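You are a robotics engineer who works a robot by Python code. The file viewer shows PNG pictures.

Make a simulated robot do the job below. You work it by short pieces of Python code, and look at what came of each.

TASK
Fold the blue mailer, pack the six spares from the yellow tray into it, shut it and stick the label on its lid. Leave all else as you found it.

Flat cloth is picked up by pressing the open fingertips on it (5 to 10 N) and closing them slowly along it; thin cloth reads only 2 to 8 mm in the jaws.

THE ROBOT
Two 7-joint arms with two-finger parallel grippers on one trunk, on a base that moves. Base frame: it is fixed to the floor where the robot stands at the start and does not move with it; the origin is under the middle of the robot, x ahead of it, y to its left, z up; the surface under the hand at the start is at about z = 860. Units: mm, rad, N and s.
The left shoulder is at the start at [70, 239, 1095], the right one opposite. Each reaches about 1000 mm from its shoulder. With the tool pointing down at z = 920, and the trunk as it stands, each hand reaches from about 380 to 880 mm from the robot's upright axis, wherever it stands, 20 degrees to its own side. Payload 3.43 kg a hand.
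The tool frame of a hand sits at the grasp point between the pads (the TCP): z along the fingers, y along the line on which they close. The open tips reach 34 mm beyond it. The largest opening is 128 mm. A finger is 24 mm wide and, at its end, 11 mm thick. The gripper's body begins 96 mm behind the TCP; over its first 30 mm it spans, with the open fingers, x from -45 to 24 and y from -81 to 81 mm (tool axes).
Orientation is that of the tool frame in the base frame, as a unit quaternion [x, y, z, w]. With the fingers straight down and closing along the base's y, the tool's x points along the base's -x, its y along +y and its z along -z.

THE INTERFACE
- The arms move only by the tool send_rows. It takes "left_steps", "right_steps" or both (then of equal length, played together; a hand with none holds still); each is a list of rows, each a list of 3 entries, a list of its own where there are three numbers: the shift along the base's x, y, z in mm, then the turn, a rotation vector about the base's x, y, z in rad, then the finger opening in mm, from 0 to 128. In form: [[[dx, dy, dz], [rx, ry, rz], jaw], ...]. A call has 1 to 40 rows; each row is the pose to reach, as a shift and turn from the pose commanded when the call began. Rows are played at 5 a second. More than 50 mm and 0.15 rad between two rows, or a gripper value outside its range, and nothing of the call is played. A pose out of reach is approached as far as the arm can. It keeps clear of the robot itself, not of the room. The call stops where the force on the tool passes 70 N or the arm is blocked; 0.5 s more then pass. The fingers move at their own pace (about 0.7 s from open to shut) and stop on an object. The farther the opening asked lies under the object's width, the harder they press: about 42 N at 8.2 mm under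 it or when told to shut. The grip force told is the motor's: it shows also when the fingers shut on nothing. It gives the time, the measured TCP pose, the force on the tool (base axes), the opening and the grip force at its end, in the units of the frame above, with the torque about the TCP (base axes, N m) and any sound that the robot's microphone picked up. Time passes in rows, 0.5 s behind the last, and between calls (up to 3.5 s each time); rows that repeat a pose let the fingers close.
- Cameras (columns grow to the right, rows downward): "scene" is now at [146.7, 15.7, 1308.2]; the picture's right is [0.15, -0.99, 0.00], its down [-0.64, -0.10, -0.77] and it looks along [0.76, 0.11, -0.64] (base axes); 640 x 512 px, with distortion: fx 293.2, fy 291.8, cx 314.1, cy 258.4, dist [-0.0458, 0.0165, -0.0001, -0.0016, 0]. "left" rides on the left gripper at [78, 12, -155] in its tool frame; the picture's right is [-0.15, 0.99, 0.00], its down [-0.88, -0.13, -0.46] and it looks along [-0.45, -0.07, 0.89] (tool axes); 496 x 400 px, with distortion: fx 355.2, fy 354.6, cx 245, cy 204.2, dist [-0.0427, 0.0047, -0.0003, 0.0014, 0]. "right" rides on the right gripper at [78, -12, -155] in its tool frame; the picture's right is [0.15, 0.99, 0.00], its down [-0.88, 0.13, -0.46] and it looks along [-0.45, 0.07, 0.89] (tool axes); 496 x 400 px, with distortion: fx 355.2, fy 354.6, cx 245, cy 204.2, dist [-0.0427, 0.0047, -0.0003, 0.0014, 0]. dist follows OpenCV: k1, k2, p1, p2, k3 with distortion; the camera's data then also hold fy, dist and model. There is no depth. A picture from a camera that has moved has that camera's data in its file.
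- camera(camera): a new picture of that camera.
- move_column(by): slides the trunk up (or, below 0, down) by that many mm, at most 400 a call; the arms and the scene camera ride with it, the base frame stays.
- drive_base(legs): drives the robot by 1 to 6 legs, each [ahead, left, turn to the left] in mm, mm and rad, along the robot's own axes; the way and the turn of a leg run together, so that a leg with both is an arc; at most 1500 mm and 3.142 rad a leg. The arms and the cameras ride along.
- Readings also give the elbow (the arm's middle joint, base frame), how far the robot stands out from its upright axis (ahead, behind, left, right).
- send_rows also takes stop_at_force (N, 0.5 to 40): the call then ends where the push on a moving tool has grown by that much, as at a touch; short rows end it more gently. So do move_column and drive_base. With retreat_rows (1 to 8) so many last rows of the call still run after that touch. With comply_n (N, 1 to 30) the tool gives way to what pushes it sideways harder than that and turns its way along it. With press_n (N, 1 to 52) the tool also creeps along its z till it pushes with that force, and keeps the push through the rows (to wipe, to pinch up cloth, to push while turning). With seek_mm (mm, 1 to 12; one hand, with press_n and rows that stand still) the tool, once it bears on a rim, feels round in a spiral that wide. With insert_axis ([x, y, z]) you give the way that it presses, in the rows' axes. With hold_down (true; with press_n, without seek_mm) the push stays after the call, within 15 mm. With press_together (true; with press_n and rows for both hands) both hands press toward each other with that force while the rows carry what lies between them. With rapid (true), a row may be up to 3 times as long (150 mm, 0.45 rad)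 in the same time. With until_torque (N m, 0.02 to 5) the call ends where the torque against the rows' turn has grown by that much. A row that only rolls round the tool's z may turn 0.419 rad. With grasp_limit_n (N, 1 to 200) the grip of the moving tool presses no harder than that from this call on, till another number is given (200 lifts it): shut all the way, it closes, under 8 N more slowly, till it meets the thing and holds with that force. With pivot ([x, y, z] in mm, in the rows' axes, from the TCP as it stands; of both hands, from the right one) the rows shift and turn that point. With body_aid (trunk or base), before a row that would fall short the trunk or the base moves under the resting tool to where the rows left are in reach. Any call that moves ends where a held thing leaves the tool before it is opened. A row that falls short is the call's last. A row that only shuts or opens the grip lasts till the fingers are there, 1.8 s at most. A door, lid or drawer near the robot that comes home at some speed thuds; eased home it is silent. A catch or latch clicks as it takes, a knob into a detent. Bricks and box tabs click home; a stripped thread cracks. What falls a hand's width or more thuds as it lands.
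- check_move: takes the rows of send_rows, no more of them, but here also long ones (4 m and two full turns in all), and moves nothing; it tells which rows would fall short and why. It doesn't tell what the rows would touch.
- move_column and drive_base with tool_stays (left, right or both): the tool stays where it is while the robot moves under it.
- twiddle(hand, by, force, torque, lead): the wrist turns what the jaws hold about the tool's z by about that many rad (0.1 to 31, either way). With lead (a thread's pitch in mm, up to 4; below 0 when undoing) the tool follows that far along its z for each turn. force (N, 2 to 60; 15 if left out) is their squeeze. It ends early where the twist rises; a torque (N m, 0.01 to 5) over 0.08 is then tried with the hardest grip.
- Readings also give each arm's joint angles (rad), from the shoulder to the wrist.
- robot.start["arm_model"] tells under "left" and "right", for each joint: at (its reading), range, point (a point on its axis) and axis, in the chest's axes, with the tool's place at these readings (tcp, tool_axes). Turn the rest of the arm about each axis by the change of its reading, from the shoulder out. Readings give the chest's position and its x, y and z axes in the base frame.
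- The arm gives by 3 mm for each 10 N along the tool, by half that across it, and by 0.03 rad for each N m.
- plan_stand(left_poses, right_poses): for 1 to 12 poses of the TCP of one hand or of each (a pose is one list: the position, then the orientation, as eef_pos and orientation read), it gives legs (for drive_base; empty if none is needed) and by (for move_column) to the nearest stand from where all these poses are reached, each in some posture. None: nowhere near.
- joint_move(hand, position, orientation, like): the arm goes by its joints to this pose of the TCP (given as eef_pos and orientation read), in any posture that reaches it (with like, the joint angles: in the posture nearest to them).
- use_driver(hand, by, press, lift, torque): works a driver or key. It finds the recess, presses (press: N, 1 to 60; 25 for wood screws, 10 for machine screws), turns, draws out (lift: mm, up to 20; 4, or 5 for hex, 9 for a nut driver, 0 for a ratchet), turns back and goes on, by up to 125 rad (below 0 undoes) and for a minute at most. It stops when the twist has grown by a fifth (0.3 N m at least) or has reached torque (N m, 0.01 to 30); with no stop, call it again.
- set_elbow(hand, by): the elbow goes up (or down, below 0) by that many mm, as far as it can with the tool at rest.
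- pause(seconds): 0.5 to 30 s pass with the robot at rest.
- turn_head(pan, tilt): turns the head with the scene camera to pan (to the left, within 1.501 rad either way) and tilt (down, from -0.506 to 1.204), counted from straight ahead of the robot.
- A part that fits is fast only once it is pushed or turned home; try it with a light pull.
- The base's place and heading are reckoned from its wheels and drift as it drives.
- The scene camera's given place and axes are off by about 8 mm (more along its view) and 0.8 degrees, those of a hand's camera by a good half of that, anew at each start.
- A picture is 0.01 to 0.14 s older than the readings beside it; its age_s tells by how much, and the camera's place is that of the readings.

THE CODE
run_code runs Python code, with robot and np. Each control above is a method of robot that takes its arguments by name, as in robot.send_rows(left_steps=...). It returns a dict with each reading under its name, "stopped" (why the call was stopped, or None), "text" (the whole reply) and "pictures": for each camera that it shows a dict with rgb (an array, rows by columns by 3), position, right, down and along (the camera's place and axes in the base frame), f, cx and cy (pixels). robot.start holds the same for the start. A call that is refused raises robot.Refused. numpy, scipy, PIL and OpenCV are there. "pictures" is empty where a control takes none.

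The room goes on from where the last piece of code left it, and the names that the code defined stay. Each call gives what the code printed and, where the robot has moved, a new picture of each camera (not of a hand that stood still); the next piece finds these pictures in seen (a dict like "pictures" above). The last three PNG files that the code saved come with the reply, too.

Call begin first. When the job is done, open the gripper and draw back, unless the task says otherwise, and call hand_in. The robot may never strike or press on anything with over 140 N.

Request:
begin()

```text
The code runs in /workdir/runs/start0.
time: 0.0
left_eef_pos: [407.1, 444.6, 1073.0]
left_orientation: [-0.001, 1.0, 0.0, -0.001]
left_wrist_force: [0.2, -0.6, 0.3]
left_wrist_torque: [0.01, 0.01, -0.01]
left_finger_gap: 128.2
left_grip_force: 0.0
left_joint angles: [-0.007, 2.121, 0.241, 2.093, 2.154, -1.478, 0.567]
left_elbow: [103.0, 600.5, 1324.8]
right_eef_pos: [603.1, -21.9, 994.4]
right_orientation: [0.001, 1.0, -0.001, -0.001]
right_wrist_force: [0.8, 0.1, -0.6]
right_wrist_torque: [-0.02, 0.0, 0.02]
right_finger_gap: 127.8
right_grip_force: 0.2
right_joint angles: [1.585, 0.26, -1.21, 1.583, -1.555, 1.934, -1.813]
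right_elbow: [489.4, -321.6, 1111.2]
trunk travel left (down, up): [-575.0, 365.0]
robot x, y, heading: [2.1, -1.0, 0.001]
stands out: [651.0, 299.0, 691.0, 395.0]
chest position: [4.9, 1.7, 1094.1]
chest axes: [[1.0, 0.0, -0.0035], [0.0, 1.0, -0.0016], [0.0035, 0.0016, 1.0]]
head pan, tilt: [0.147, 0.696]
at 0 s; pictures: scene, right, left
```

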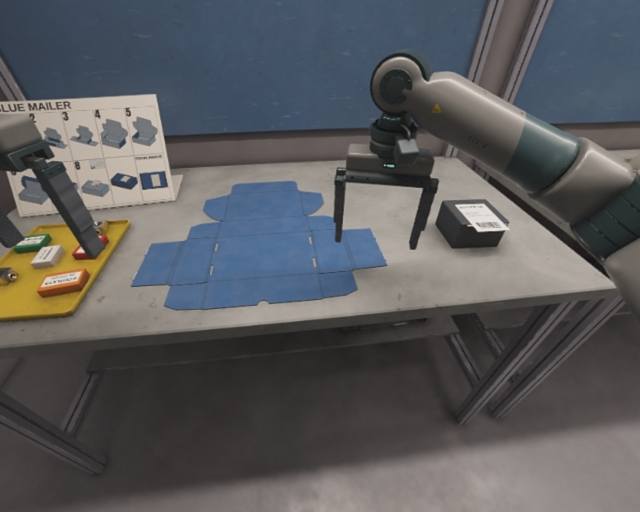

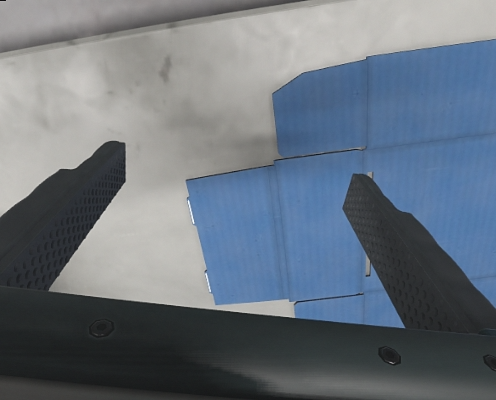

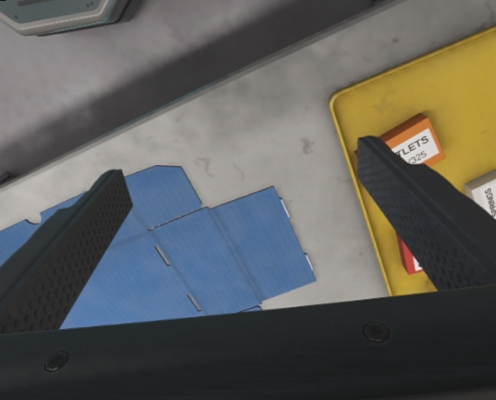

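```python
import numpy as np, cv2, json
from PIL import Image
s=robot.start
print(s.keys())
for k,v in s.items():
    if k not in('pictures',): print(k, v if k!='text' else '')
for c,p in s['pictures'].items():
    print(c,{k:v for k,v in p.items() if k!='rgb'})
im=s['pictures']['scene']['rgb']
Image.fromarray(im[80:230,0:200]).resize((1200,900),Image.LANCZOS).save('card.png')
Image.fromarray(im[160:330,100:420]).resize((1280,680),Image.LANCZOS).save('blank.png')
```

```text
dict_keys(['stopped', 'text', 'time', 'left_eef_pos', 'left_orientation', 'left_wrist_force', 'left_wrist_torque', 'left_finger_gap', 'left_grip_force', 'left_joint angles', 'left_elbow', 'right_eef_pos', 'right_orientation', 'right_wrist_force', 'right_wrist_torque', 'right_finger_gap', 'right_grip_force', 'right_joint angles', 'right_elbow', 'trunk travel left (down, up)', 'robot x, y, heading', 'stands out', 'chest position', 'chest axes', 'head pan, tilt', 'pictures', 'arm_model'])
stopped None
text 
time 0.0
left_eef_pos [407.1, 444.6, 1073.0]
left_orientation [-0.001, 1.0, 0.0, -0.001]
left_wrist_force [0.2, -0.6, 0.3]
left_wrist_torque [0.01, 0.01, -0.01]
left_finger_gap 128.2
left_grip_force 0.0
left_joint angles [-0.007, 2.121, 0.241, 2.093, 2.154, -1.478, 0.567]
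left_elbow [103.0, 600.5, 1324.8]
right_eef_pos [603.1, -21.9, 994.4]
right_orientation [0.001, 1.0, -0.001, -0.001]
right_wrist_force [0.8, 0.1, -0.6]
right_wrist_torque [-0.02, 0.0, 0.02]
right_finger_gap 127.8
right_grip_force 0.2
right_joint angles [1.585, 0.26, -1.21, 1.583, -1.555, 1.934, -1.813]
right_elbow [489.4, -321.6, 1111.2]
trunk travel left (down, up) [-575.0, 365.0]
robot x, y, heading [2.1, -1.0, 0.001]
stands out [651.0, 299.0, 691.0, 395.0]
chest position [4.9, 1.7, 1094.1]
chest axes [[1.0, 0.0, -0.0035], [0.0, 1.0, -0.0016], [0.0035, 0.0016, 1.0]]
head pan, tilt [0.147, 0.696]
arm_model {'left': {'at': [-0.00785, 2.11988, 0.24155, 2.09317, 2.15426, -1.47882, 0.56671], 'range': [[-1.15192, 2.96706], [-0.40143, 2.56563], [-2.56563, 2.56563], [0.03491, 2.51327], [-2.86234, 2.86234], [-2.00713, 2.00713], [-3.00197, 3.00197]], 'point': [[66.2, 161.6, 0.8], [66.2, 237.7, 1.0], [66.5, 347.3, 68.2], [98.9, 598.7, 231.6], [205.4, 563.3, 240.2], [397.9, 441.2, 220.1], [398.2, 441.3, 165.1]], 'axis': [[0.0, -1.0, -0.0016], [1.0, 0.0, -0.0044], [-0.0023, -0.8522, -0.5233], [0.2357, 0.5081, -0.8285], [-0.8411, 0.5336, 0.088], [-0.5361, -0.8441, -0.0052], [-0.006, -0.0024, 1.0]], 'slides': [False, False, False, False, False, False, False], 'tcp': [399.3, 441.7, -15.9], 'tool_axes': [[-1.0, -0.0009, -0.006], [-0.0009, 1.0, 0.0024], [0.006, 0.0024, -1.0]]}, 'right': {'at': [1.58424, 0.26005, -1.20951, 1.58249, -1.55456, 1.93435, -1.81392], 'range': [[-1.15192, 2.96706], [-0.40143, 2.56563], [-2.56563, 2.56563], [0.03491, 2.51327], [-2.86234, 2.86234], [-2.00713, 2.00713], [-3.00197, 3.00197]], 'point': [[66.2, -165.0, 0.3], [66.2, -241.1, 0.2], [190.4, -274.2, 2.3], [487.8, -321.8, 18.8], [543.5, -232.2, 58.1], [594.5, -24.7, 140.2], [594.8, -24.6, 85.2]], 'axis': [[0.0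, -1.0, -0.0016], [0.017, 0.0016, -0.9999], [0.9663, -0.2571, 0.016], [-0.1067, -0.343, 0.9332], [0.2231, 0.9064, 0.3587], [-0.9705, 0.2409, -0.0051], [0.0058, 0.0021, -1.0]], 'slides': [False, False, False, False, False, False, False], 'tcp': [595.9, -24.3, -95.8], 'tool_axes': [[-1.0, 0.0002, -0.0058], [0.0001, 1.0, 0.0021], [0.0058, 0.0021, -1.0]]}}
scene {'position': array([ 146.7,   15.7, 1308.2]), 'right': array([ 0.1465, -0.9892,  0.001 ]), 'down': array([-0.6365, -0.0951, -0.7654]), 'along': array([ 0.7572,  0.1115, -0.6436]), 'f': 293.2, 'cx': 314.1, 'cy': 258.4, 'fy': 291.8, 'dist': array([-0.0458,  0.0165, -0.0001, -0.0016,  0.    ]), 'model': 'radial', 'age_s': 0.026}
right {'position': array([ 524.2,  -32.3, 1150.5]), 'right': array([-1.463e-01,  9.892e-01, -6.000e-04]), 'down': array([0.8815, 0.1307, 0.4538]), 'along': array([ 0.449 ,  0.0659, -0.8911]), 'f': 355.2, 'cx': 245.0, 'cy': 204.2, 'fy': 354.6, 'dist': array([-0.0427,  0.0047, -0.0003,  0.0014,  0.    ]), 'model': 'radial', 'age_s': 0.024}
left {'position': array([ 329.1,  455. , 1228.7]), 'right': array([ 1.445e-01,  9.895e-01, -6.000e-04]), 'down': array([ 0.8813, -0.1284,  0.4549]), 'along': array([ 0.45  , -0.0662, -0.8905]), 'f': 355.2, 'cx': 245.0, 'cy': 204.2, 'fy': 354.6, 'dist': array([-0.0427,  0.0047, -0.0003,  0.0014,  0.    ]), 'model': 'radial', 'age_s': 0.036}
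at 0 s; pictures: card.png, blank.png
```

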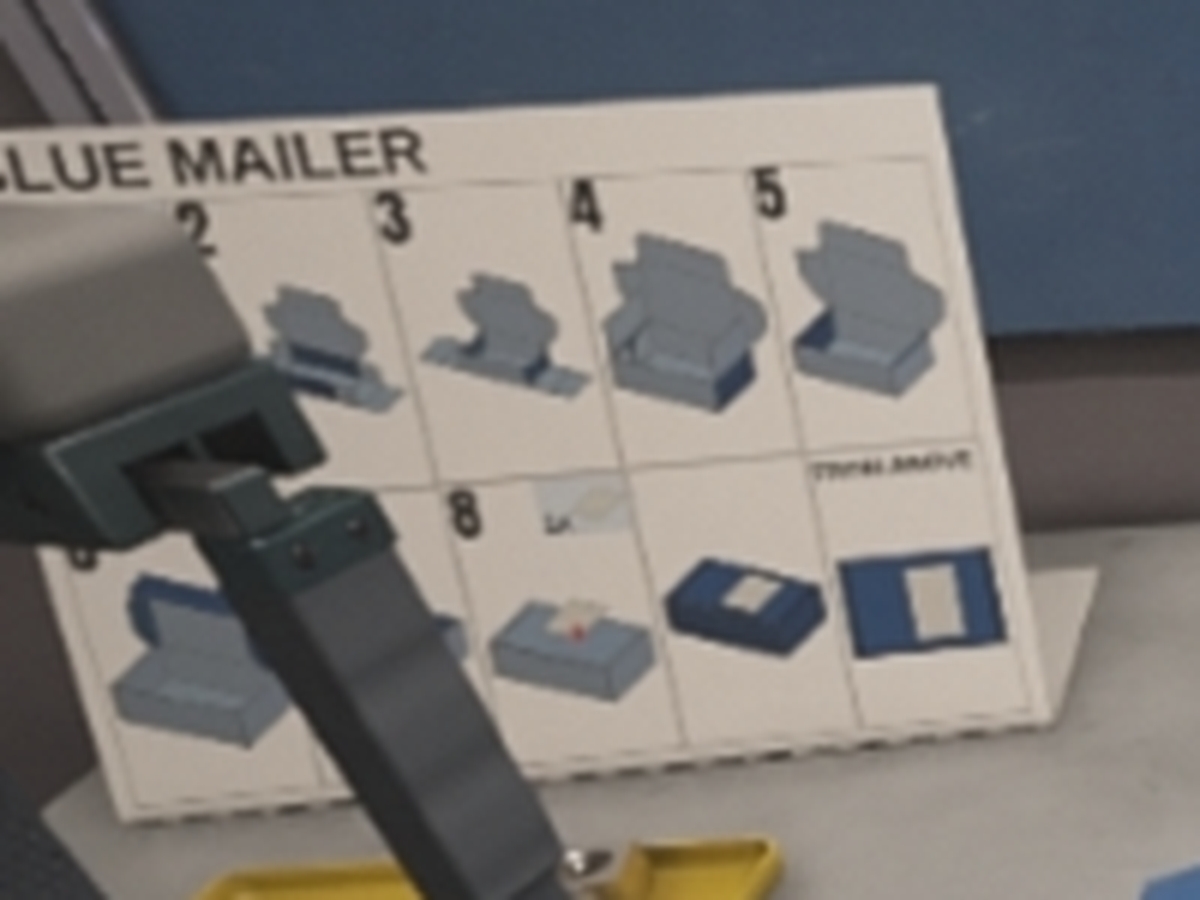

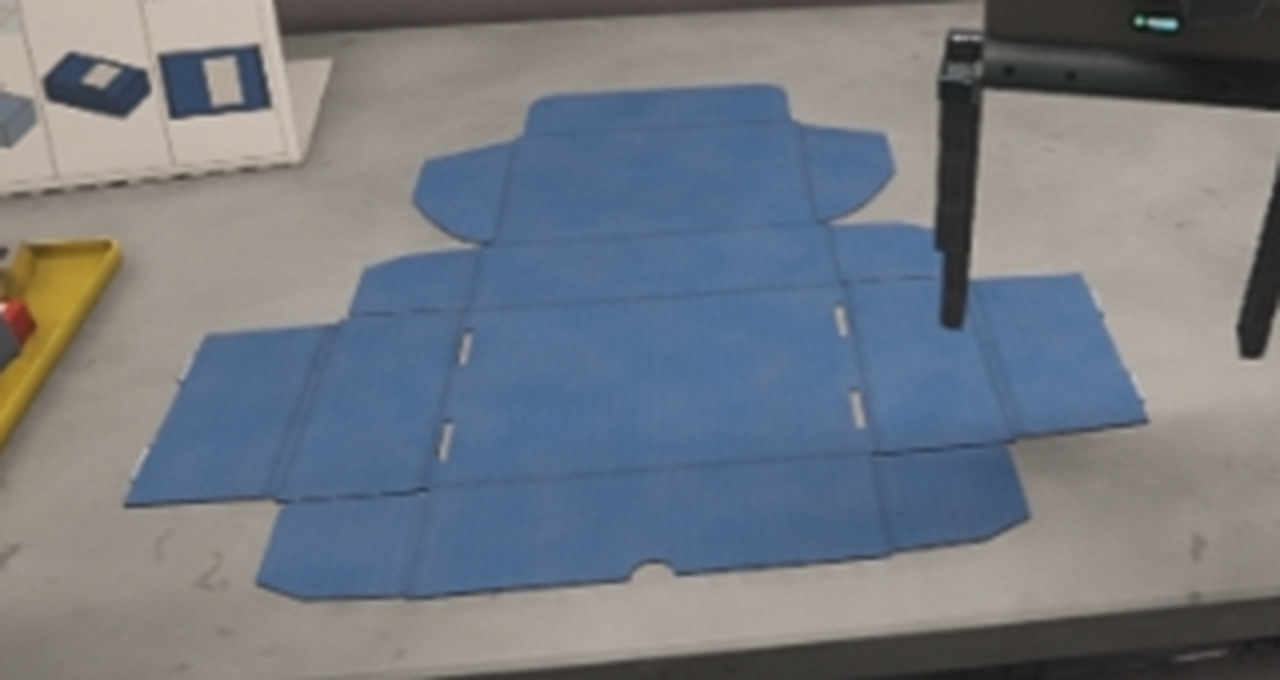

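```python
import time
from scipy.spatial.transform import Rotation as Rot
np.set_printoptions(precision=2,suppress=True,linewidth=160)
def Kd(p):
    K=np.array([[p['f'],0,p['cx']],[0,p['fy'],p['cy']],[0,0,1.]]); return K,np.array(p['dist'],float)
def Rc(p): return np.array([p['right'],p['down'],p['along']],float)  # world->cam
def ray(p,uv):
    K,d=Kd(p); uv=np.array(uv,float).reshape(-1,1,2)
    n=cv2.undistortPointsIter(uv,K,d,None,None,(3,50,1e-9)).reshape(-1,2)
    v=np.c_[n,np.ones(len(n))]@Rc(p)
    return v/np.linalg.norm(v,axis=1)[:,None]
def bp(p,uv,z=860):
    v=ray(p,uv); o=np.array(p['position'],float)
    t=(z-o[2])/v[:,2]
    return (o+v*t[:,None]).squeeze()
def proj(p,X):
    K,d=Kd(p); X=np.array(X,float).reshape(-1,3)
    c=(X-np.array(p['position']))@Rc(p).T
    uv,_=cv2.projectPoints(c,np.zeros(3),np.zeros(3),K,d)
    return uv.reshape(-1,2).squeeze()
def tri(obs):
    A=np.zeros((3,3));b=np.zeros(3)
    for p,uv in obs:
        v=ray(p,uv)[0];M=np.eye(3)-np.outer(v,v);A+=M;b+=M@np.array(p['position'])
    X=np.linalg.solve(A,b)
    return X,[np.linalg.norm(proj(p,X)-np.array(uv)) for p,uv in obs]
def ortho(p,x0,x1,y0,y1,z=860,s=2,grid=50,name=None):
    xs=np.arange(x1,x0,-1/s);ys=np.arange(y1,y0,-1/s)
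    YY,XX=np.meshgrid(ys,xs)
    P=np.stack([XX,YY,np.full_like(XX,z)],-1).reshape(-1,3)
    c=(P-np.array(p['position']))@Rc(p).T
    K,d=Kd(p); x=c[:,0]/c[:,2];y=c[:,1]/c[:,2];r2=x*x+y*y
    k=1+d[0]*r2+d[1]*r2*r2
    xd=x*k+2*d[2]*x*y+d[3]*(r2+2*x*x);yd=y*k+d[2]*(r2+2*y*y)+2*d[3]*x*y
    u=K[0,0]*xd+K[0,2];v=K[1,1]*yd+K[1,2]
    u[(c[:,2]<=0)|(r2>4)]=-10
    im=cv2.remap(np.ascontiguousarray(p['rgb']),u.reshape(XX.shape).astype('f4'),v.reshape(XX.shape).astype('f4'),cv2.INTER_CUBIC)
    if grid:
        ov=im.copy()
        for X in np.arange(np.ceil(x0/grid)*grid,x1,grid):
            r=int(round((x1-X)*s));cv2.line(ov,(0,r),(im.shape[1],r),(255,255,0),1)
        for Y in np.arange(np.ceil(y0/grid)*grid,y1,grid):
            cc=int(round((y1-Y)*s));cv2.line(ov,(cc,0),(cc,im.shape[0]),(255,255,0),1)
        im=cv2.addWeighted(im,0.75,ov,0.25,0)
        for X in np.arange(np.ceil(x0/grid)*grid,x1,grid):
            r=int(round((x1-X)*s));cv2.putText(im,str(int(X)),(2,r-2),0,0.4,(255,0,0),1)
        for Y in np.arange(np.ceil(y0/grid)*grid,y1,grid):
            cc=int(round((y1-Y)*s));cv2.putText(im,str(int(Y)),(cc+2,12),0,0.4,(255,0,0),1)
    if name: Image.fromarray(im).save(name)
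    return im
S0=s['pictures']
ortho(S0['scene'],350,1100,-450,750,s=1.1,name='o.png')
print(bp(S0['scene'],[[20,217],[176,200],[0,350],[615,290]]))
```

```text
[[ 734.51  976.85  860.  ]
 [ 894.11  565.75  860.  ]
 [ 342.81  603.11  860.  ]
 [ 664.58 -570.18  860.  ]]
at 0 s; pictures: o.png
```

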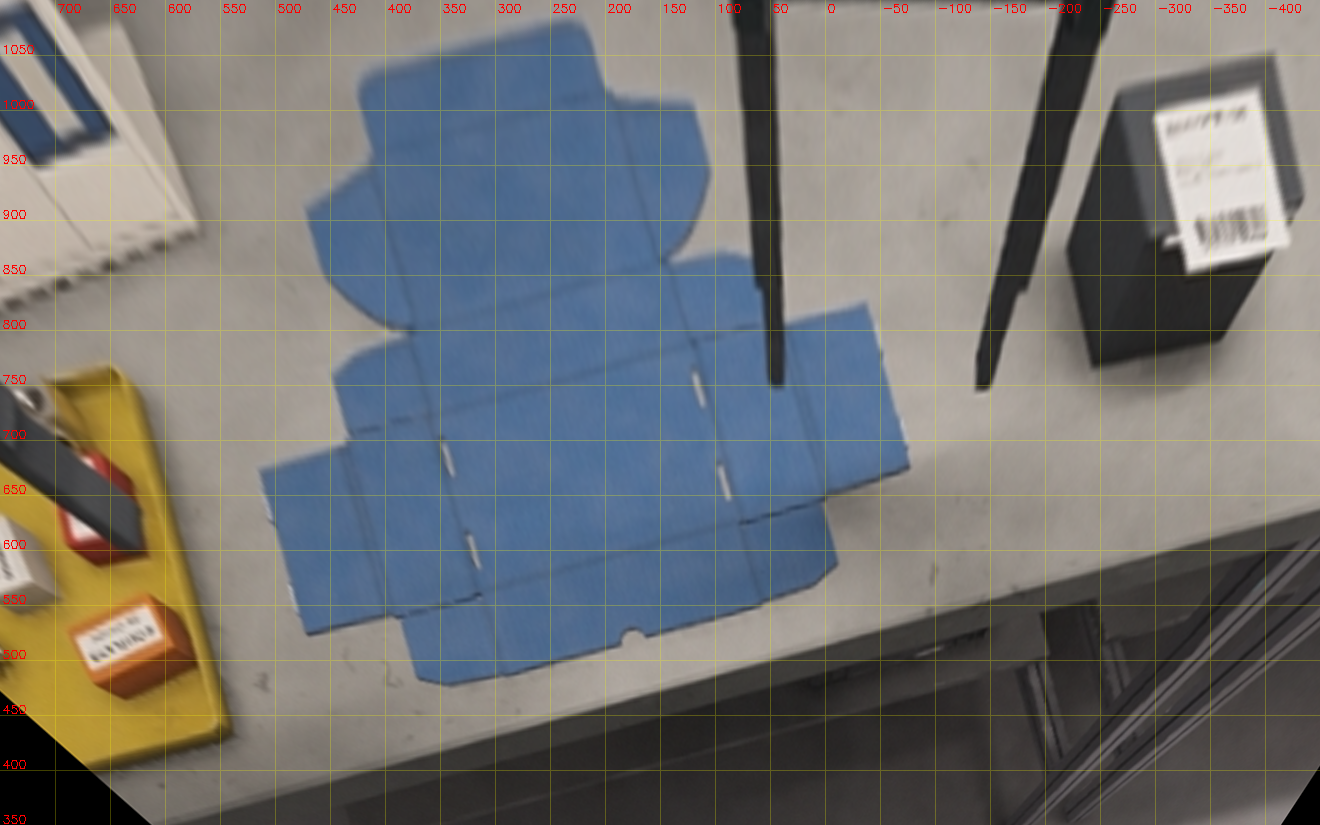

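```python
LAST=dict(s)
CMD={h:[np.array(s[h+'_eef_pos'],float),Rot.from_quat(s[h+'_orientation'])] for h in('left','right')}
JAW={'left':128.,'right':128.}
def upd(r,sync=()):
    global LAST
    for k,v in r.items():
        if k!='pictures': LAST[k]=v
    for h in sync:
        CMD[h]=[np.array(LAST[h+'_eef_pos'],float),Rot.from_quat(LAST[h+'_orientation'])]
    return r
def pos(h): return np.array(LAST[h+'_eef_pos'],float)
def ori(h): return Rot.from_quat(LAST[h+'_orientation'])
def cam(c):
    r=robot.camera(camera=c); return r['pictures'][c]
def show(p,name,k=2,crop=None,flip=False):
    im=p['rgb']
    if crop: im=im[crop[1]:crop[3],crop[0]:crop[2]]
    if flip: im=im[::-1,::-1]
    Image.fromarray(np.ascontiguousarray(im)).resize((int(im.shape[1]*k),int(im.shape[0]*k)),Image.LANCZOS).save(name)
r=robot.drive_base(legs=[[0,0,0.26]]); upd(r,('left','right')); print(r['text'])
r=robot.turn_head(pan=0.6,tilt=0.5); upd(r); print(r['text'])
```

```text
time: 1.4
left_eef_pos: [280.6, 533.2, 1074.0]
left_orientation: [-0.129, 0.992, -0.002, -0.001]
left_wrist_force: [0.3, -0.1, 0.3]
left_wrist_torque: [-0.01, 0.01, 0.0]
left_finger_gap: 128.2
left_grip_force: 0.1
left_joint angles: [-0.01, 2.121, 0.244, 2.093, 2.155, -1.478, 0.567]
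left_elbow: [-54.4, 606.4, 1324.7]
right_eef_pos: [589.4, 134.0, 993.0]
right_orientation: [-0.129, 0.992, -0.001, -0.001]
right_wrist_force: [-0.7, 0.5, 0.7]
right_wrist_torque: [0.06, 0.03, 0.01]
right_finger_gap: 127.8
right_grip_force: 0.0
right_joint angles: [1.585, 0.26, -1.21, 1.58, -1.555, 1.936, -1.817]
right_elbow: [554.4, -183.6, 1113.8]
trunk travel left (down, up): [-575.0, 365.0]
robot x, y, heading: [4.0, -3.6, 0.262]
stands out: [652.0, 299.0, 690.0, 396.0]
chest position: [4.8, 2.1, 1094.1]
chest axes: [[0.9664, 0.257, -0.0037], [-0.257, 0.9664, -0.001], [0.0034, 0.0019, 1.0]]
head pan, tilt: [0.147, 0.696]
time: 2.7
left_eef_pos: [278.7, 534.5, 1074.2]
left_orientation: [-0.129, 0.992, -0.002, -0.001]
left_wrist_force: [-0.2, 0.0, -0.3]
left_wrist_torque: [-0.04, -0.01, 0.02]
left_finger_gap: 128.2
left_grip_force: 0.0
left_joint angles: [-0.01, 2.121, 0.243, 2.091, 2.155, -1.478, 0.565]
left_elbow: [-55.0, 605.8, 1325.8]
right_eef_pos: [589.2, 134.3, 993.4]
right_orientation: [-0.129, 0.992, -0.001, 0.0]
right_wrist_force: [-0.2, -0.1, 0.3]
right_wrist_torque: [-0.03, -0.04, 0.0]
right_finger_gap: 127.8
right_grip_force: 0.0
right_joint angles: [1.585, 0.26, -1.21, 1.58, -1.555, 1.936, -1.817]
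right_elbow: [554.4, -183.6, 1113.8]
trunk travel left (down, up): [-575.0, 365.0]
robot x, y, heading: [4.0, -3.6, 0.262]
stands out: [652.0, 299.0, 691.0, 395.0]
chest position: [3.4, 2.7, 1094.7]
chest axes: [[0.9666, 0.2563, -0.0035], [-0.2563, 0.9666, -0.0016], [0.003, 0.0024, 1.0]]
head pan, tilt: [0.6, 0.501]
at 3 s; pictures: scene, right, left
```

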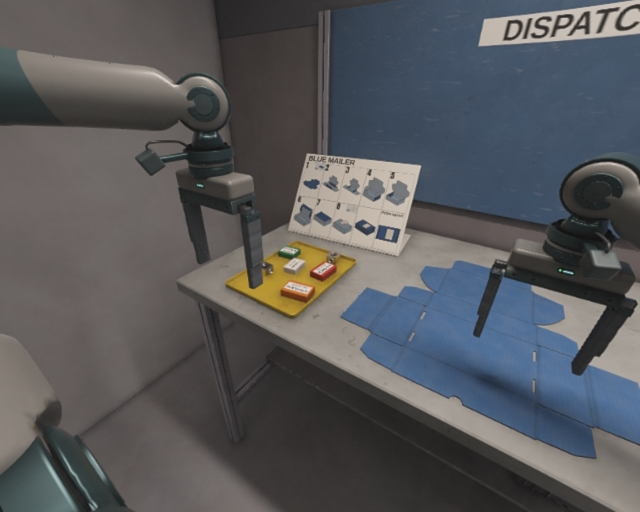

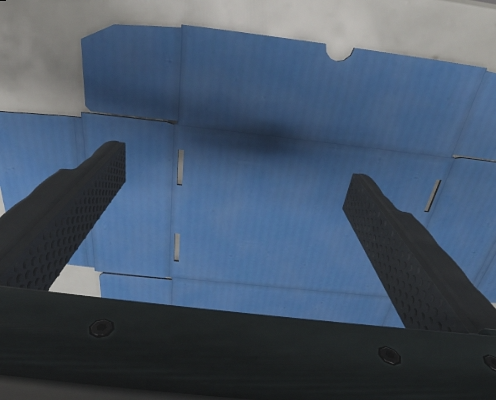

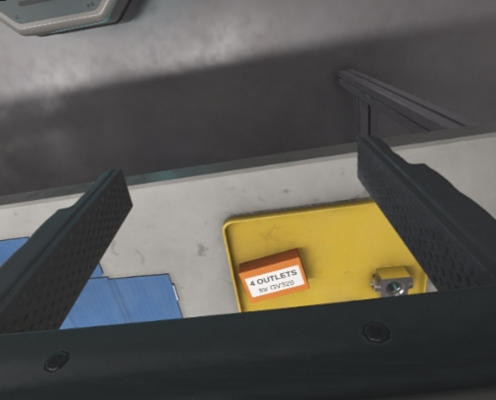

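```python
TH=0.26
RW=Rot.from_rotvec([0,0,TH])   # work->base
def w2b(x): return RW.apply(np.array(x,float))
def b2w(x): return RW.inv().apply(np.array(x,float))
def W(p):
    q=dict(p)
    for k in('position','right','down','along'): q[k]=b2w(p[k])
    return q
def cam(c): return W(robot.camera(camera=c)['pictures'][c])
def pos(h): return b2w(LAST[h+'_eef_pos'])
def ori(h): return RW.inv()*Rot.from_quat(LAST[h+'_orientation'])
def frc(h): return b2w(LAST[h+'_wrist_force'])
def upd(r,sync=()):
    for k,v in r.items():
        if k!='pictures': LAST[k]=v
    for h in sync: CMD[h]=[pos(h),ori(h)]
    return r
upd({},('left','right'))
def TO(z,y):
    "tool orientation from finger direction z and (approx) closing axis y, in work frame"
    z=np.array(z,float);z/=np.linalg.norm(z);y=np.array(y,float);y=y-z*(y@z);y/=np.linalg.norm(y)
    return Rot.from_matrix(np.c_[np.cross(y,z),y,z])
DOWN=TO([0,0,-1],[0,1,0])
def Rz(a): return Rot.from_rotvec([0,0,np.radians(a)])
def Rx(a): return Rot.from_rotvec([np.radians(a),0,0])
def Ry(a): return Rot.from_rotvec([0,np.radians(a),0])
def st(h=None):
    for k in([h] if h else('left','right')):
        print(k,'p',pos(k),'z',ori(k).apply([0,0,1]),'y',ori(k).apply([0,1,0]),'F',frc(k),'gap',LAST[k+'_finger_gap'],'grip',LAST[k+'_grip_force'],'t',LAST['time'])
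def path(h,wps,step,rstep):
    p,R=CMD[h];j=JAW[h];out=[]
    for w in wps:
        p1=p if w[0] is None else np.array(w[0],float);R1=R if len(w)<2 or w[1] is None else w[1]
        j1=j if len(w)<3 or w[2] is None else float(w[2])
        rv=(R1*R.inv()).as_rotvec()
        n=max(1,int(np.ceil(max(np.linalg.norm(p1-p)/step,np.linalg.norm(rv)/rstep)-1e-6)))
        if len(w)>3: n=max(n,w[3])
        for i in range(1,n+1): out.append((p+(p1-p)*i/n,Rot.from_rotvec(rv*i/n)*R,j1))
        p,R,j=p1,R1,j1
    return out
def rows(h,pl):
    p0,R0=CMD[h]
    return [[w2b(p-p0).tolist(),w2b((R*R0.inv()).as_rotvec()).tolist(),float(j)] for p,R,j in pl]
def extra(r):
    keys=('time','left_','right_','trunk travel','robot x','stands out','chest ','head pan')
    return [l for l in r['text'].split('\n') if l.strip() and not l.startswith(keys)]
def go(left=None,right=None,step=35,rstep=0.11,quiet=False,**kw):
    P={h:path(h,w,step,rstep) for h,w in(('left',left),('right',right)) if w}
    n=max(len(v) for v in P.values())
    for h in P: P[h]+= [P[h][-1]]*(n-len(P[h]))
    for i in range(0,n,40):
        a={h+'_steps':rows(h,P[h][i:i+40]) for h in P}
        r=robot.send_rows(**a,**kw); upd(r)
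        ex=extra(r)
        if ex: print('  !',ex)
        for h in P:
            e=P[h][i:i+40][-1]; JAW[h]=e[2]
            if r['stopped'] or 'press_n' in kw or 'comply_n' in kw or any('short' in l for l in ex): CMD[h]=[pos(h),ori(h)]
            else: CMD[h]=[e[0],e[1]]
        if r['stopped']:
            print('STOPPED',r['stopped']);break
    if not quiet:
        for h in P:
            st(h)
            e=P[h][-1]; d=np.linalg.norm(pos(h)-e[0]); da=(ori(h)*e[1].inv()).magnitude()
            if d>3 or da>0.03: print('   off target by %.1f mm %.3f rad'%(d,da))
    return r
def chk(h,wps):
    pl=path(h,wps,1e4,10)
    r=robot.check_move(**{h+'_steps':rows(h,pl)}); print(r['text']); return r
P=W(seen['scene'])
print(bp(P,[[289,232],[400,256],[409,236]]))
ortho(P,350,1100,-450,850,s=1.0,name='o.png')
st()
```

```text
[[ 957.83  740.46  860.  ]
 [1011.6   307.53  860.  ]
 [1189.14  335.76  860.  ]]
left p [ 406.74  444.89 1074.2 ] z [-0. -0. -1.] y [ 0.  1. -0.] F [-0.19  0.05 -0.3 ] gap 128.2 grip 0.0 t 2.7
right p [603.92 -21.69 993.4 ] z [-0. -0. -1.] y [ 0.  1. -0.] F [-0.22 -0.05  0.3 ] gap 127.8 grip 0.0 t 2.7
at 3 s; pictures: o.png
```

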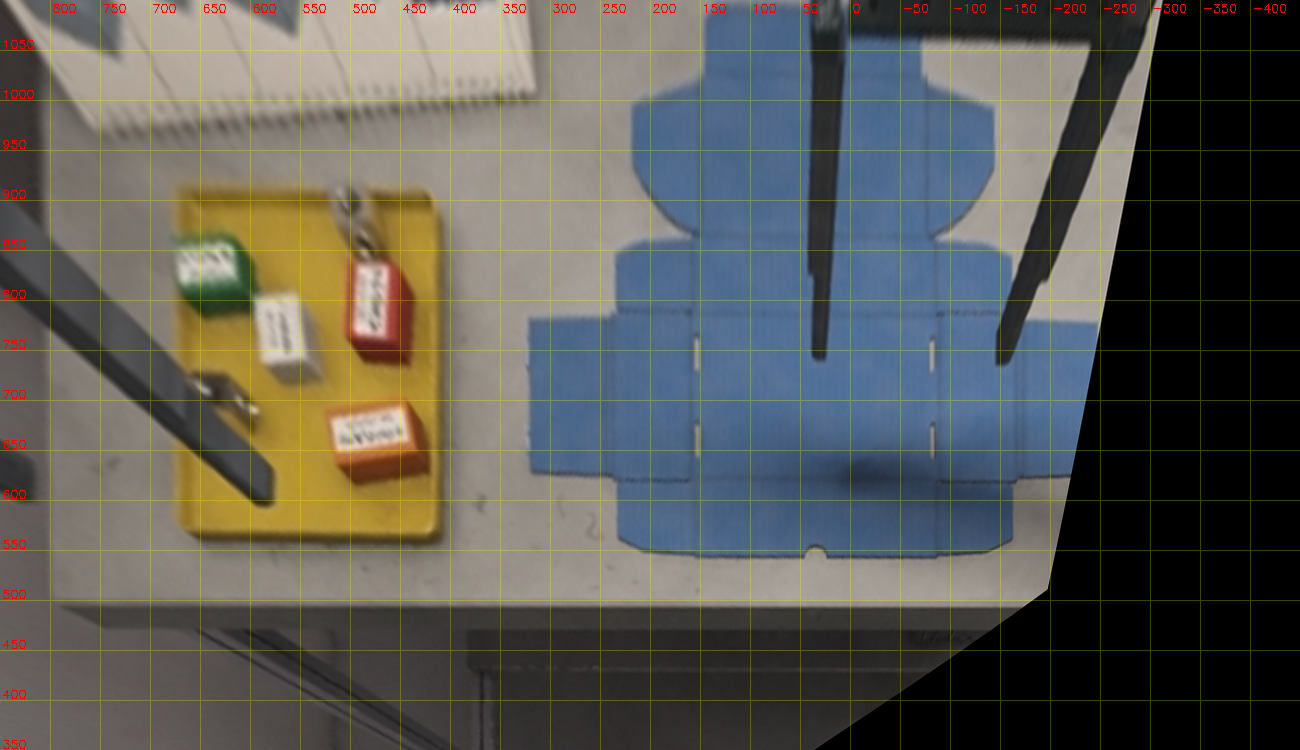

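```python
R1=Ry(-65)*DOWN
print(R1.apply([0,0,1]))
chk('left',[([600,480,1100],Ry(-30)*DOWN),([820,525,1060],R1)])
```

```text
[ 0.91  0.   -0.42]
every row is in reach
at 3 s; pictures: scene
```

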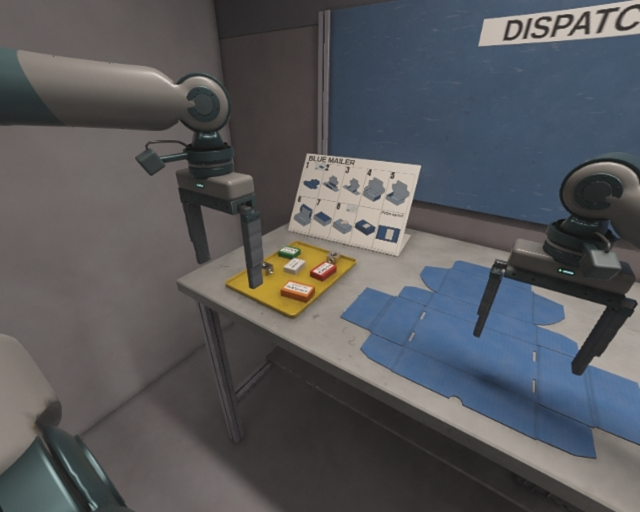

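```python
go(left=[([600,480,1100],Ry(-30)*DOWN),([820,525,1060],R1)])
p=cam('left');show(p,'a.png',2.5,flip=True)
```

```text
! ["left joints allow a turn about the tool's z of: [6.283, -2.269]"]
left p [ 819.66  523.99 1060.5 ] z [ 0.91  0.   -0.42] y [-0.  1.  0.] F [-0.09  0.44 -0.4 ] gap 128.2 grip 0.1 t 6.6
at 7 s; pictures: scene, left, a.png
```

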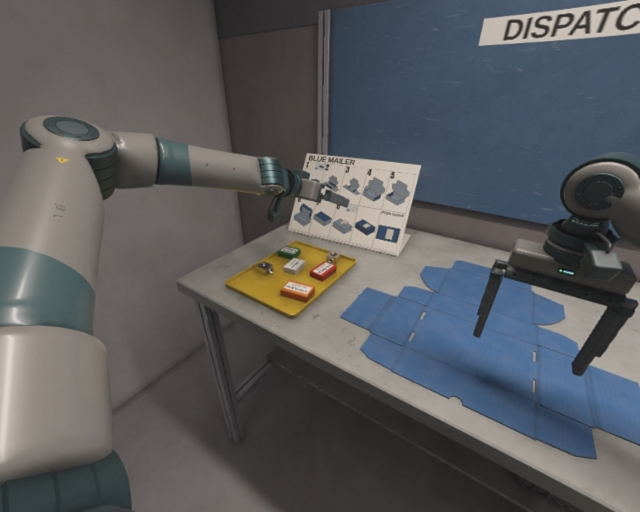

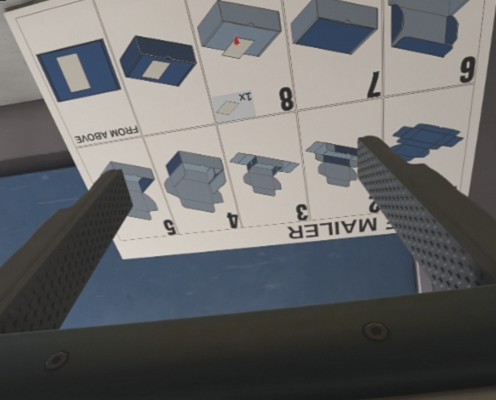

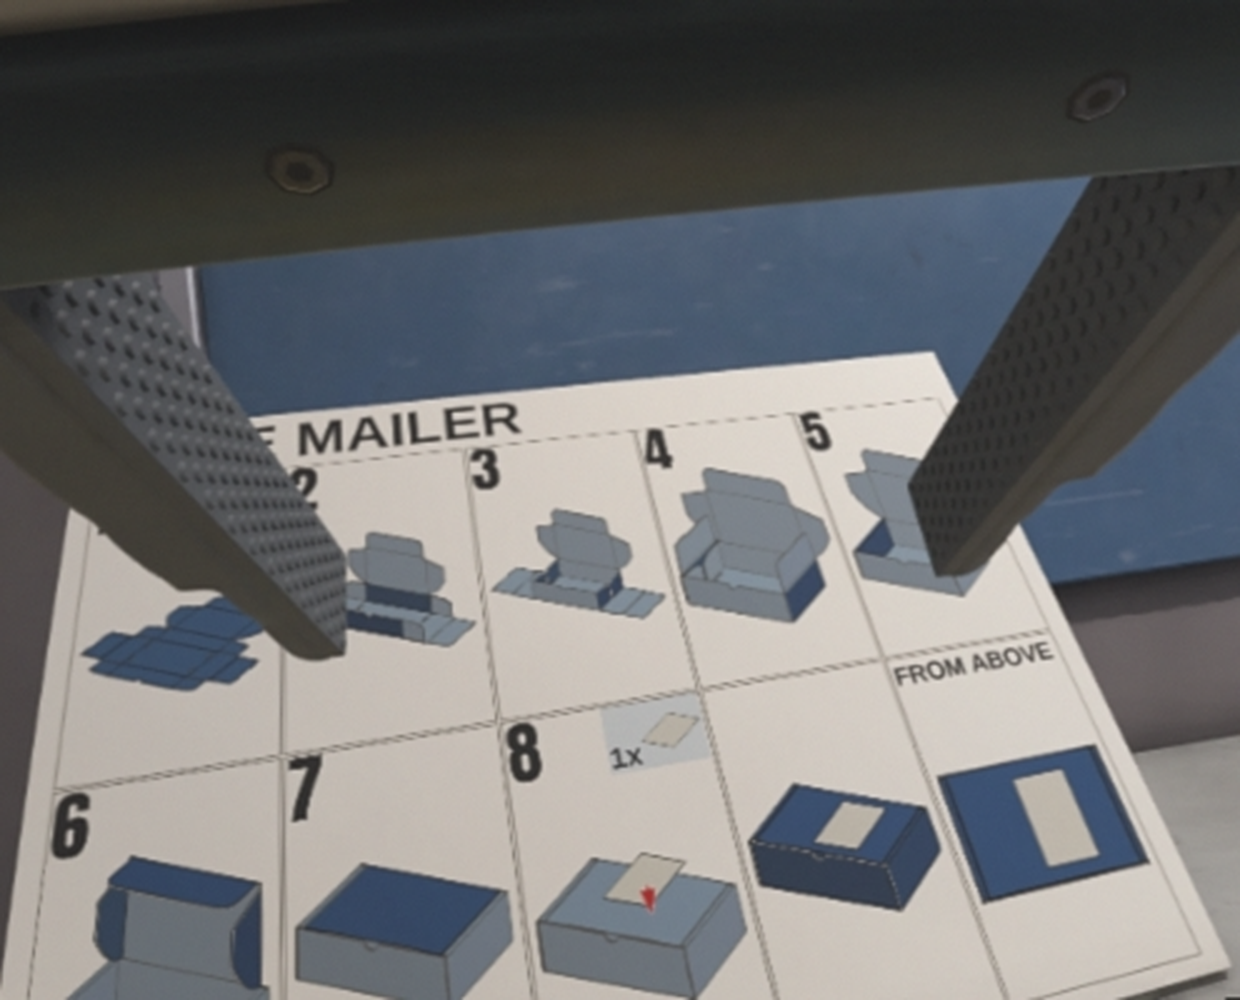

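```python
R2=Ry(-55)*DOWN
go(left=[([900,610,1085],R2)])
pa=cam('left');show(pa,'a.png',2.5,flip=True)
go(left=[([900,450,1085],R2)])
pb=cam('left');show(pb,'b.png',2.5,flip=True)
go(left=[([880,600,1040],Ry(-40)*DOWN)])
pc=cam('left');show(pc,'c.png',2.5,flip=True)
```

```text
! ["left joints allow a turn about the tool's z of: [2.618, -3.491]"]
left p [ 900.19  611.22 1086.3 ] z [ 0.82  0.   -0.57] y [-0.  1.  0.] F [-0.05 -0.19  0.4 ] gap 128.2 grip 0.1 t 8.7
  ! ["left joints allow a turn about the tool's z of: [3.491, -2.618]"]
left p [ 898.94  447.44 1085.6 ] z [ 0.82  0.   -0.57] y [-0.  1.  0.] F [-0.37 -0.21 -0.1 ] gap 128.2 grip 0.1 t 11.0
  ! ["left joints allow a turn about the tool's z of: [2.618, -3.316]"]
left p [ 879.01  599.68 1042.5 ] z [ 0.64  0.   -0.76] y [-0.  1.  0.] F [-0.35  0.61  0.2 ] gap 128.2 grip 0.1 t 13.8
at 14 s; pictures: scene, left, a.png, b.png, c.png
```

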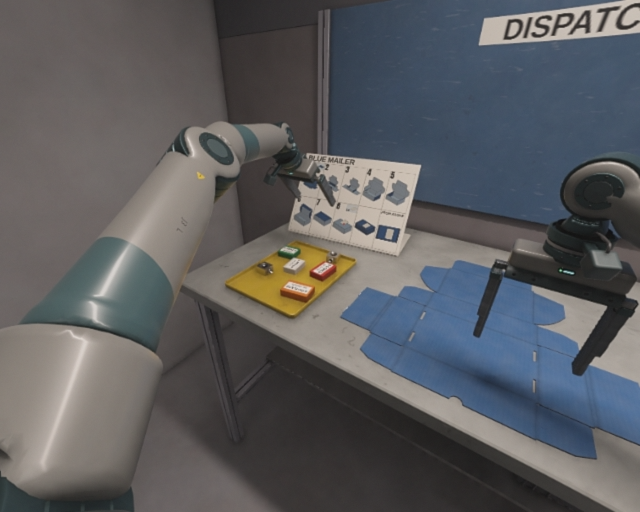

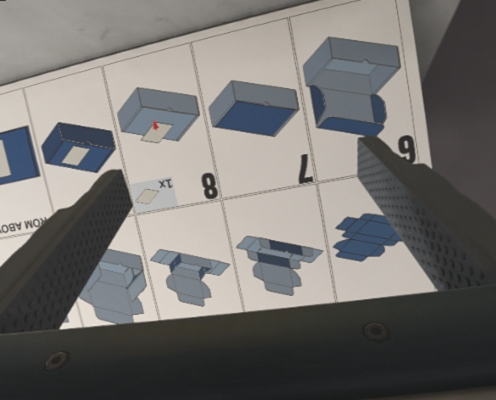

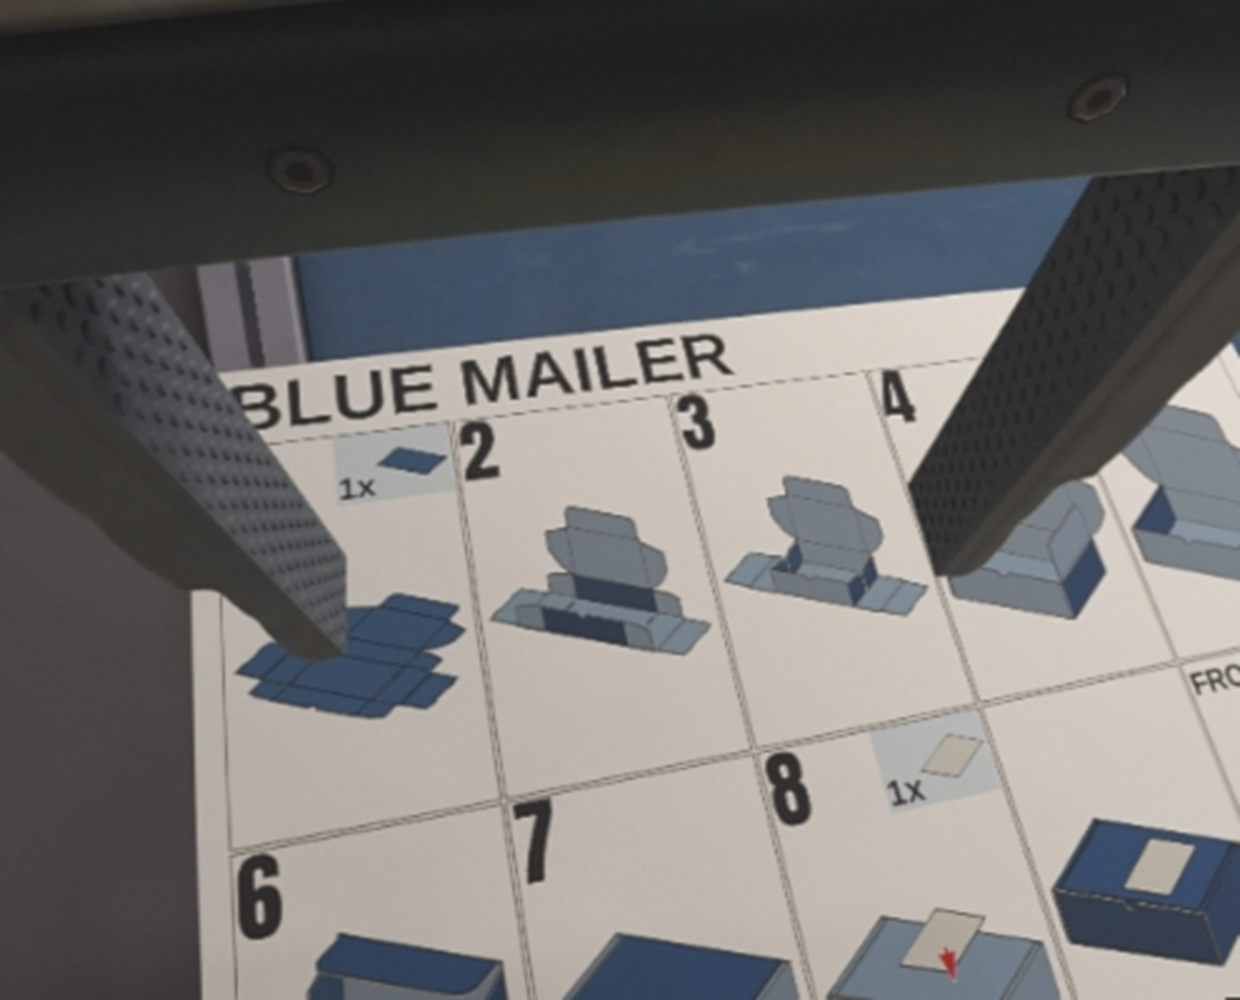

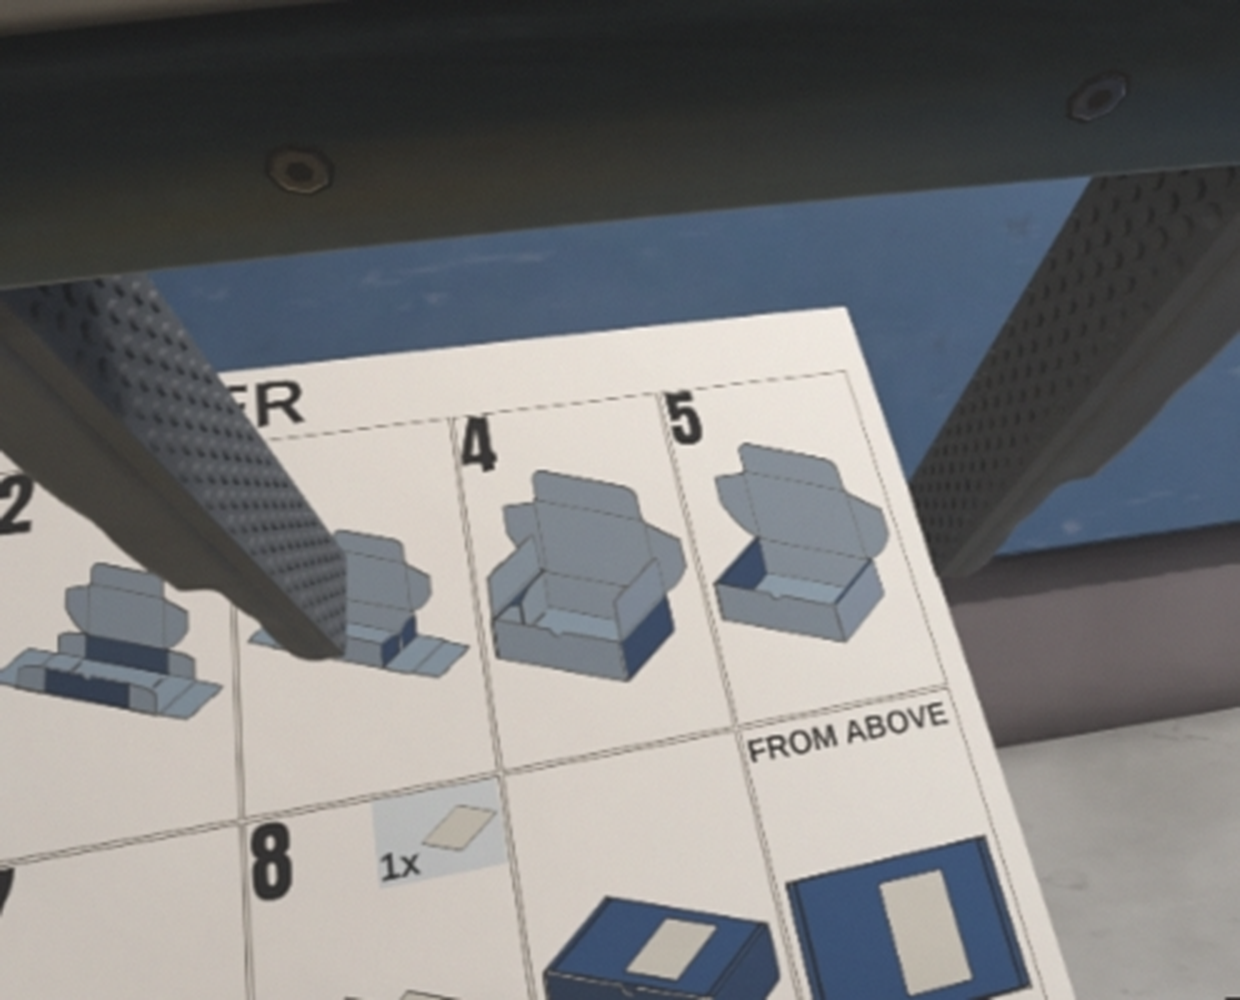

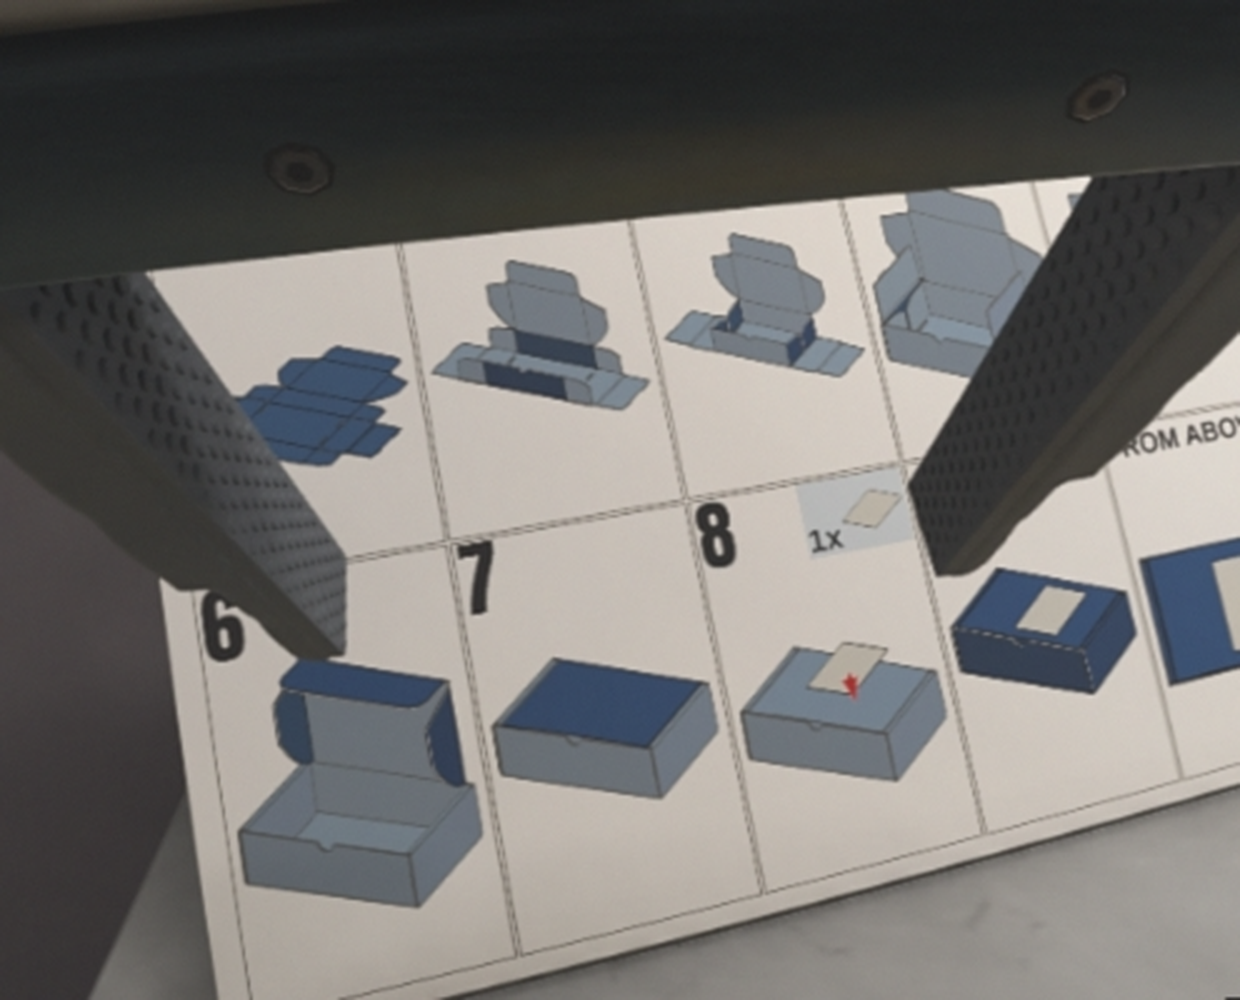

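```python
def extra(r):
    keys=('time','left_','right_','trunk travel','robot x','stands out','chest ','head pan','left joints allow','right joints allow')
    return [l for l in r['text'].split('\n') if l.strip() and not l.startswith(keys)]
VIEWS=[]
def snap(h,tag=''):
    r=robot.camera(camera=h); upd(r); p=W(r['pictures'][h]); p['tag']=tag; p['cam']=h
    if h!='scene': p['tp']=pos(h);p['tR']=ori(h)
    VIEWS.append(p); return p
go(left=[([800,560,1080],Ry(-10)*DOWN),([790,540,1080],DOWN)])
pt=snap('left','tray');show(pt,'a.png',2.5,flip=True)
go(left=[([830,230,1100],DOWN)],right=[([760,-150,1100],DOWN)])
p1=snap('left','b');p2=snap('right','b');show(p1,'b.png',2.5,flip=True);show(p2,'c.png',2.5,flip=True)
r=robot.turn_head(pan=0.0,tilt=0.7); upd(r)
```

```text
! ['left hand out of reach, approached as far as the arm can: row 3 (row 3: joint 1, 2 at its end (1 is at the shoulder); short by 16.0 mm and 0.105 rad)']
left p [ 844.09  582.38 1057.6 ] z [ 0.47  0.   -0.88] y [-0.01  1.   -0.  ] F [0.1  0.39 0.  ] gap 128.2 grip 0.2 t 15.0
   off target by 72.3 mm 0.485 rad
  ! ['left hand out of reach, approached as far as the arm can: row 3 (row 3: joint 1, 2 at its end (1 is at the shoulder); short by 11.0 mm and 0.017 rad)']
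left p [ 837.6   494.59 1069.6 ] z [ 0.37  0.   -0.93] y [0.   1.   0.01] F [-0.24 -0.14  0.  ] gap 128.2 grip 0.0 t 16.9
   off target by 266.4 mm 0.376 rad
right p [ 669.6  -79.  1039.2] z [-0. -0. -1.] y [ 0.  1. -0.] F [ 0.37 -0.93 -0.3 ] gap 127.8 grip 0.1 t 16.9
   off target by 130.0 mm 0.002 rad
at 18 s; pictures: scene, right, left, a.png, b.png, c.png
```

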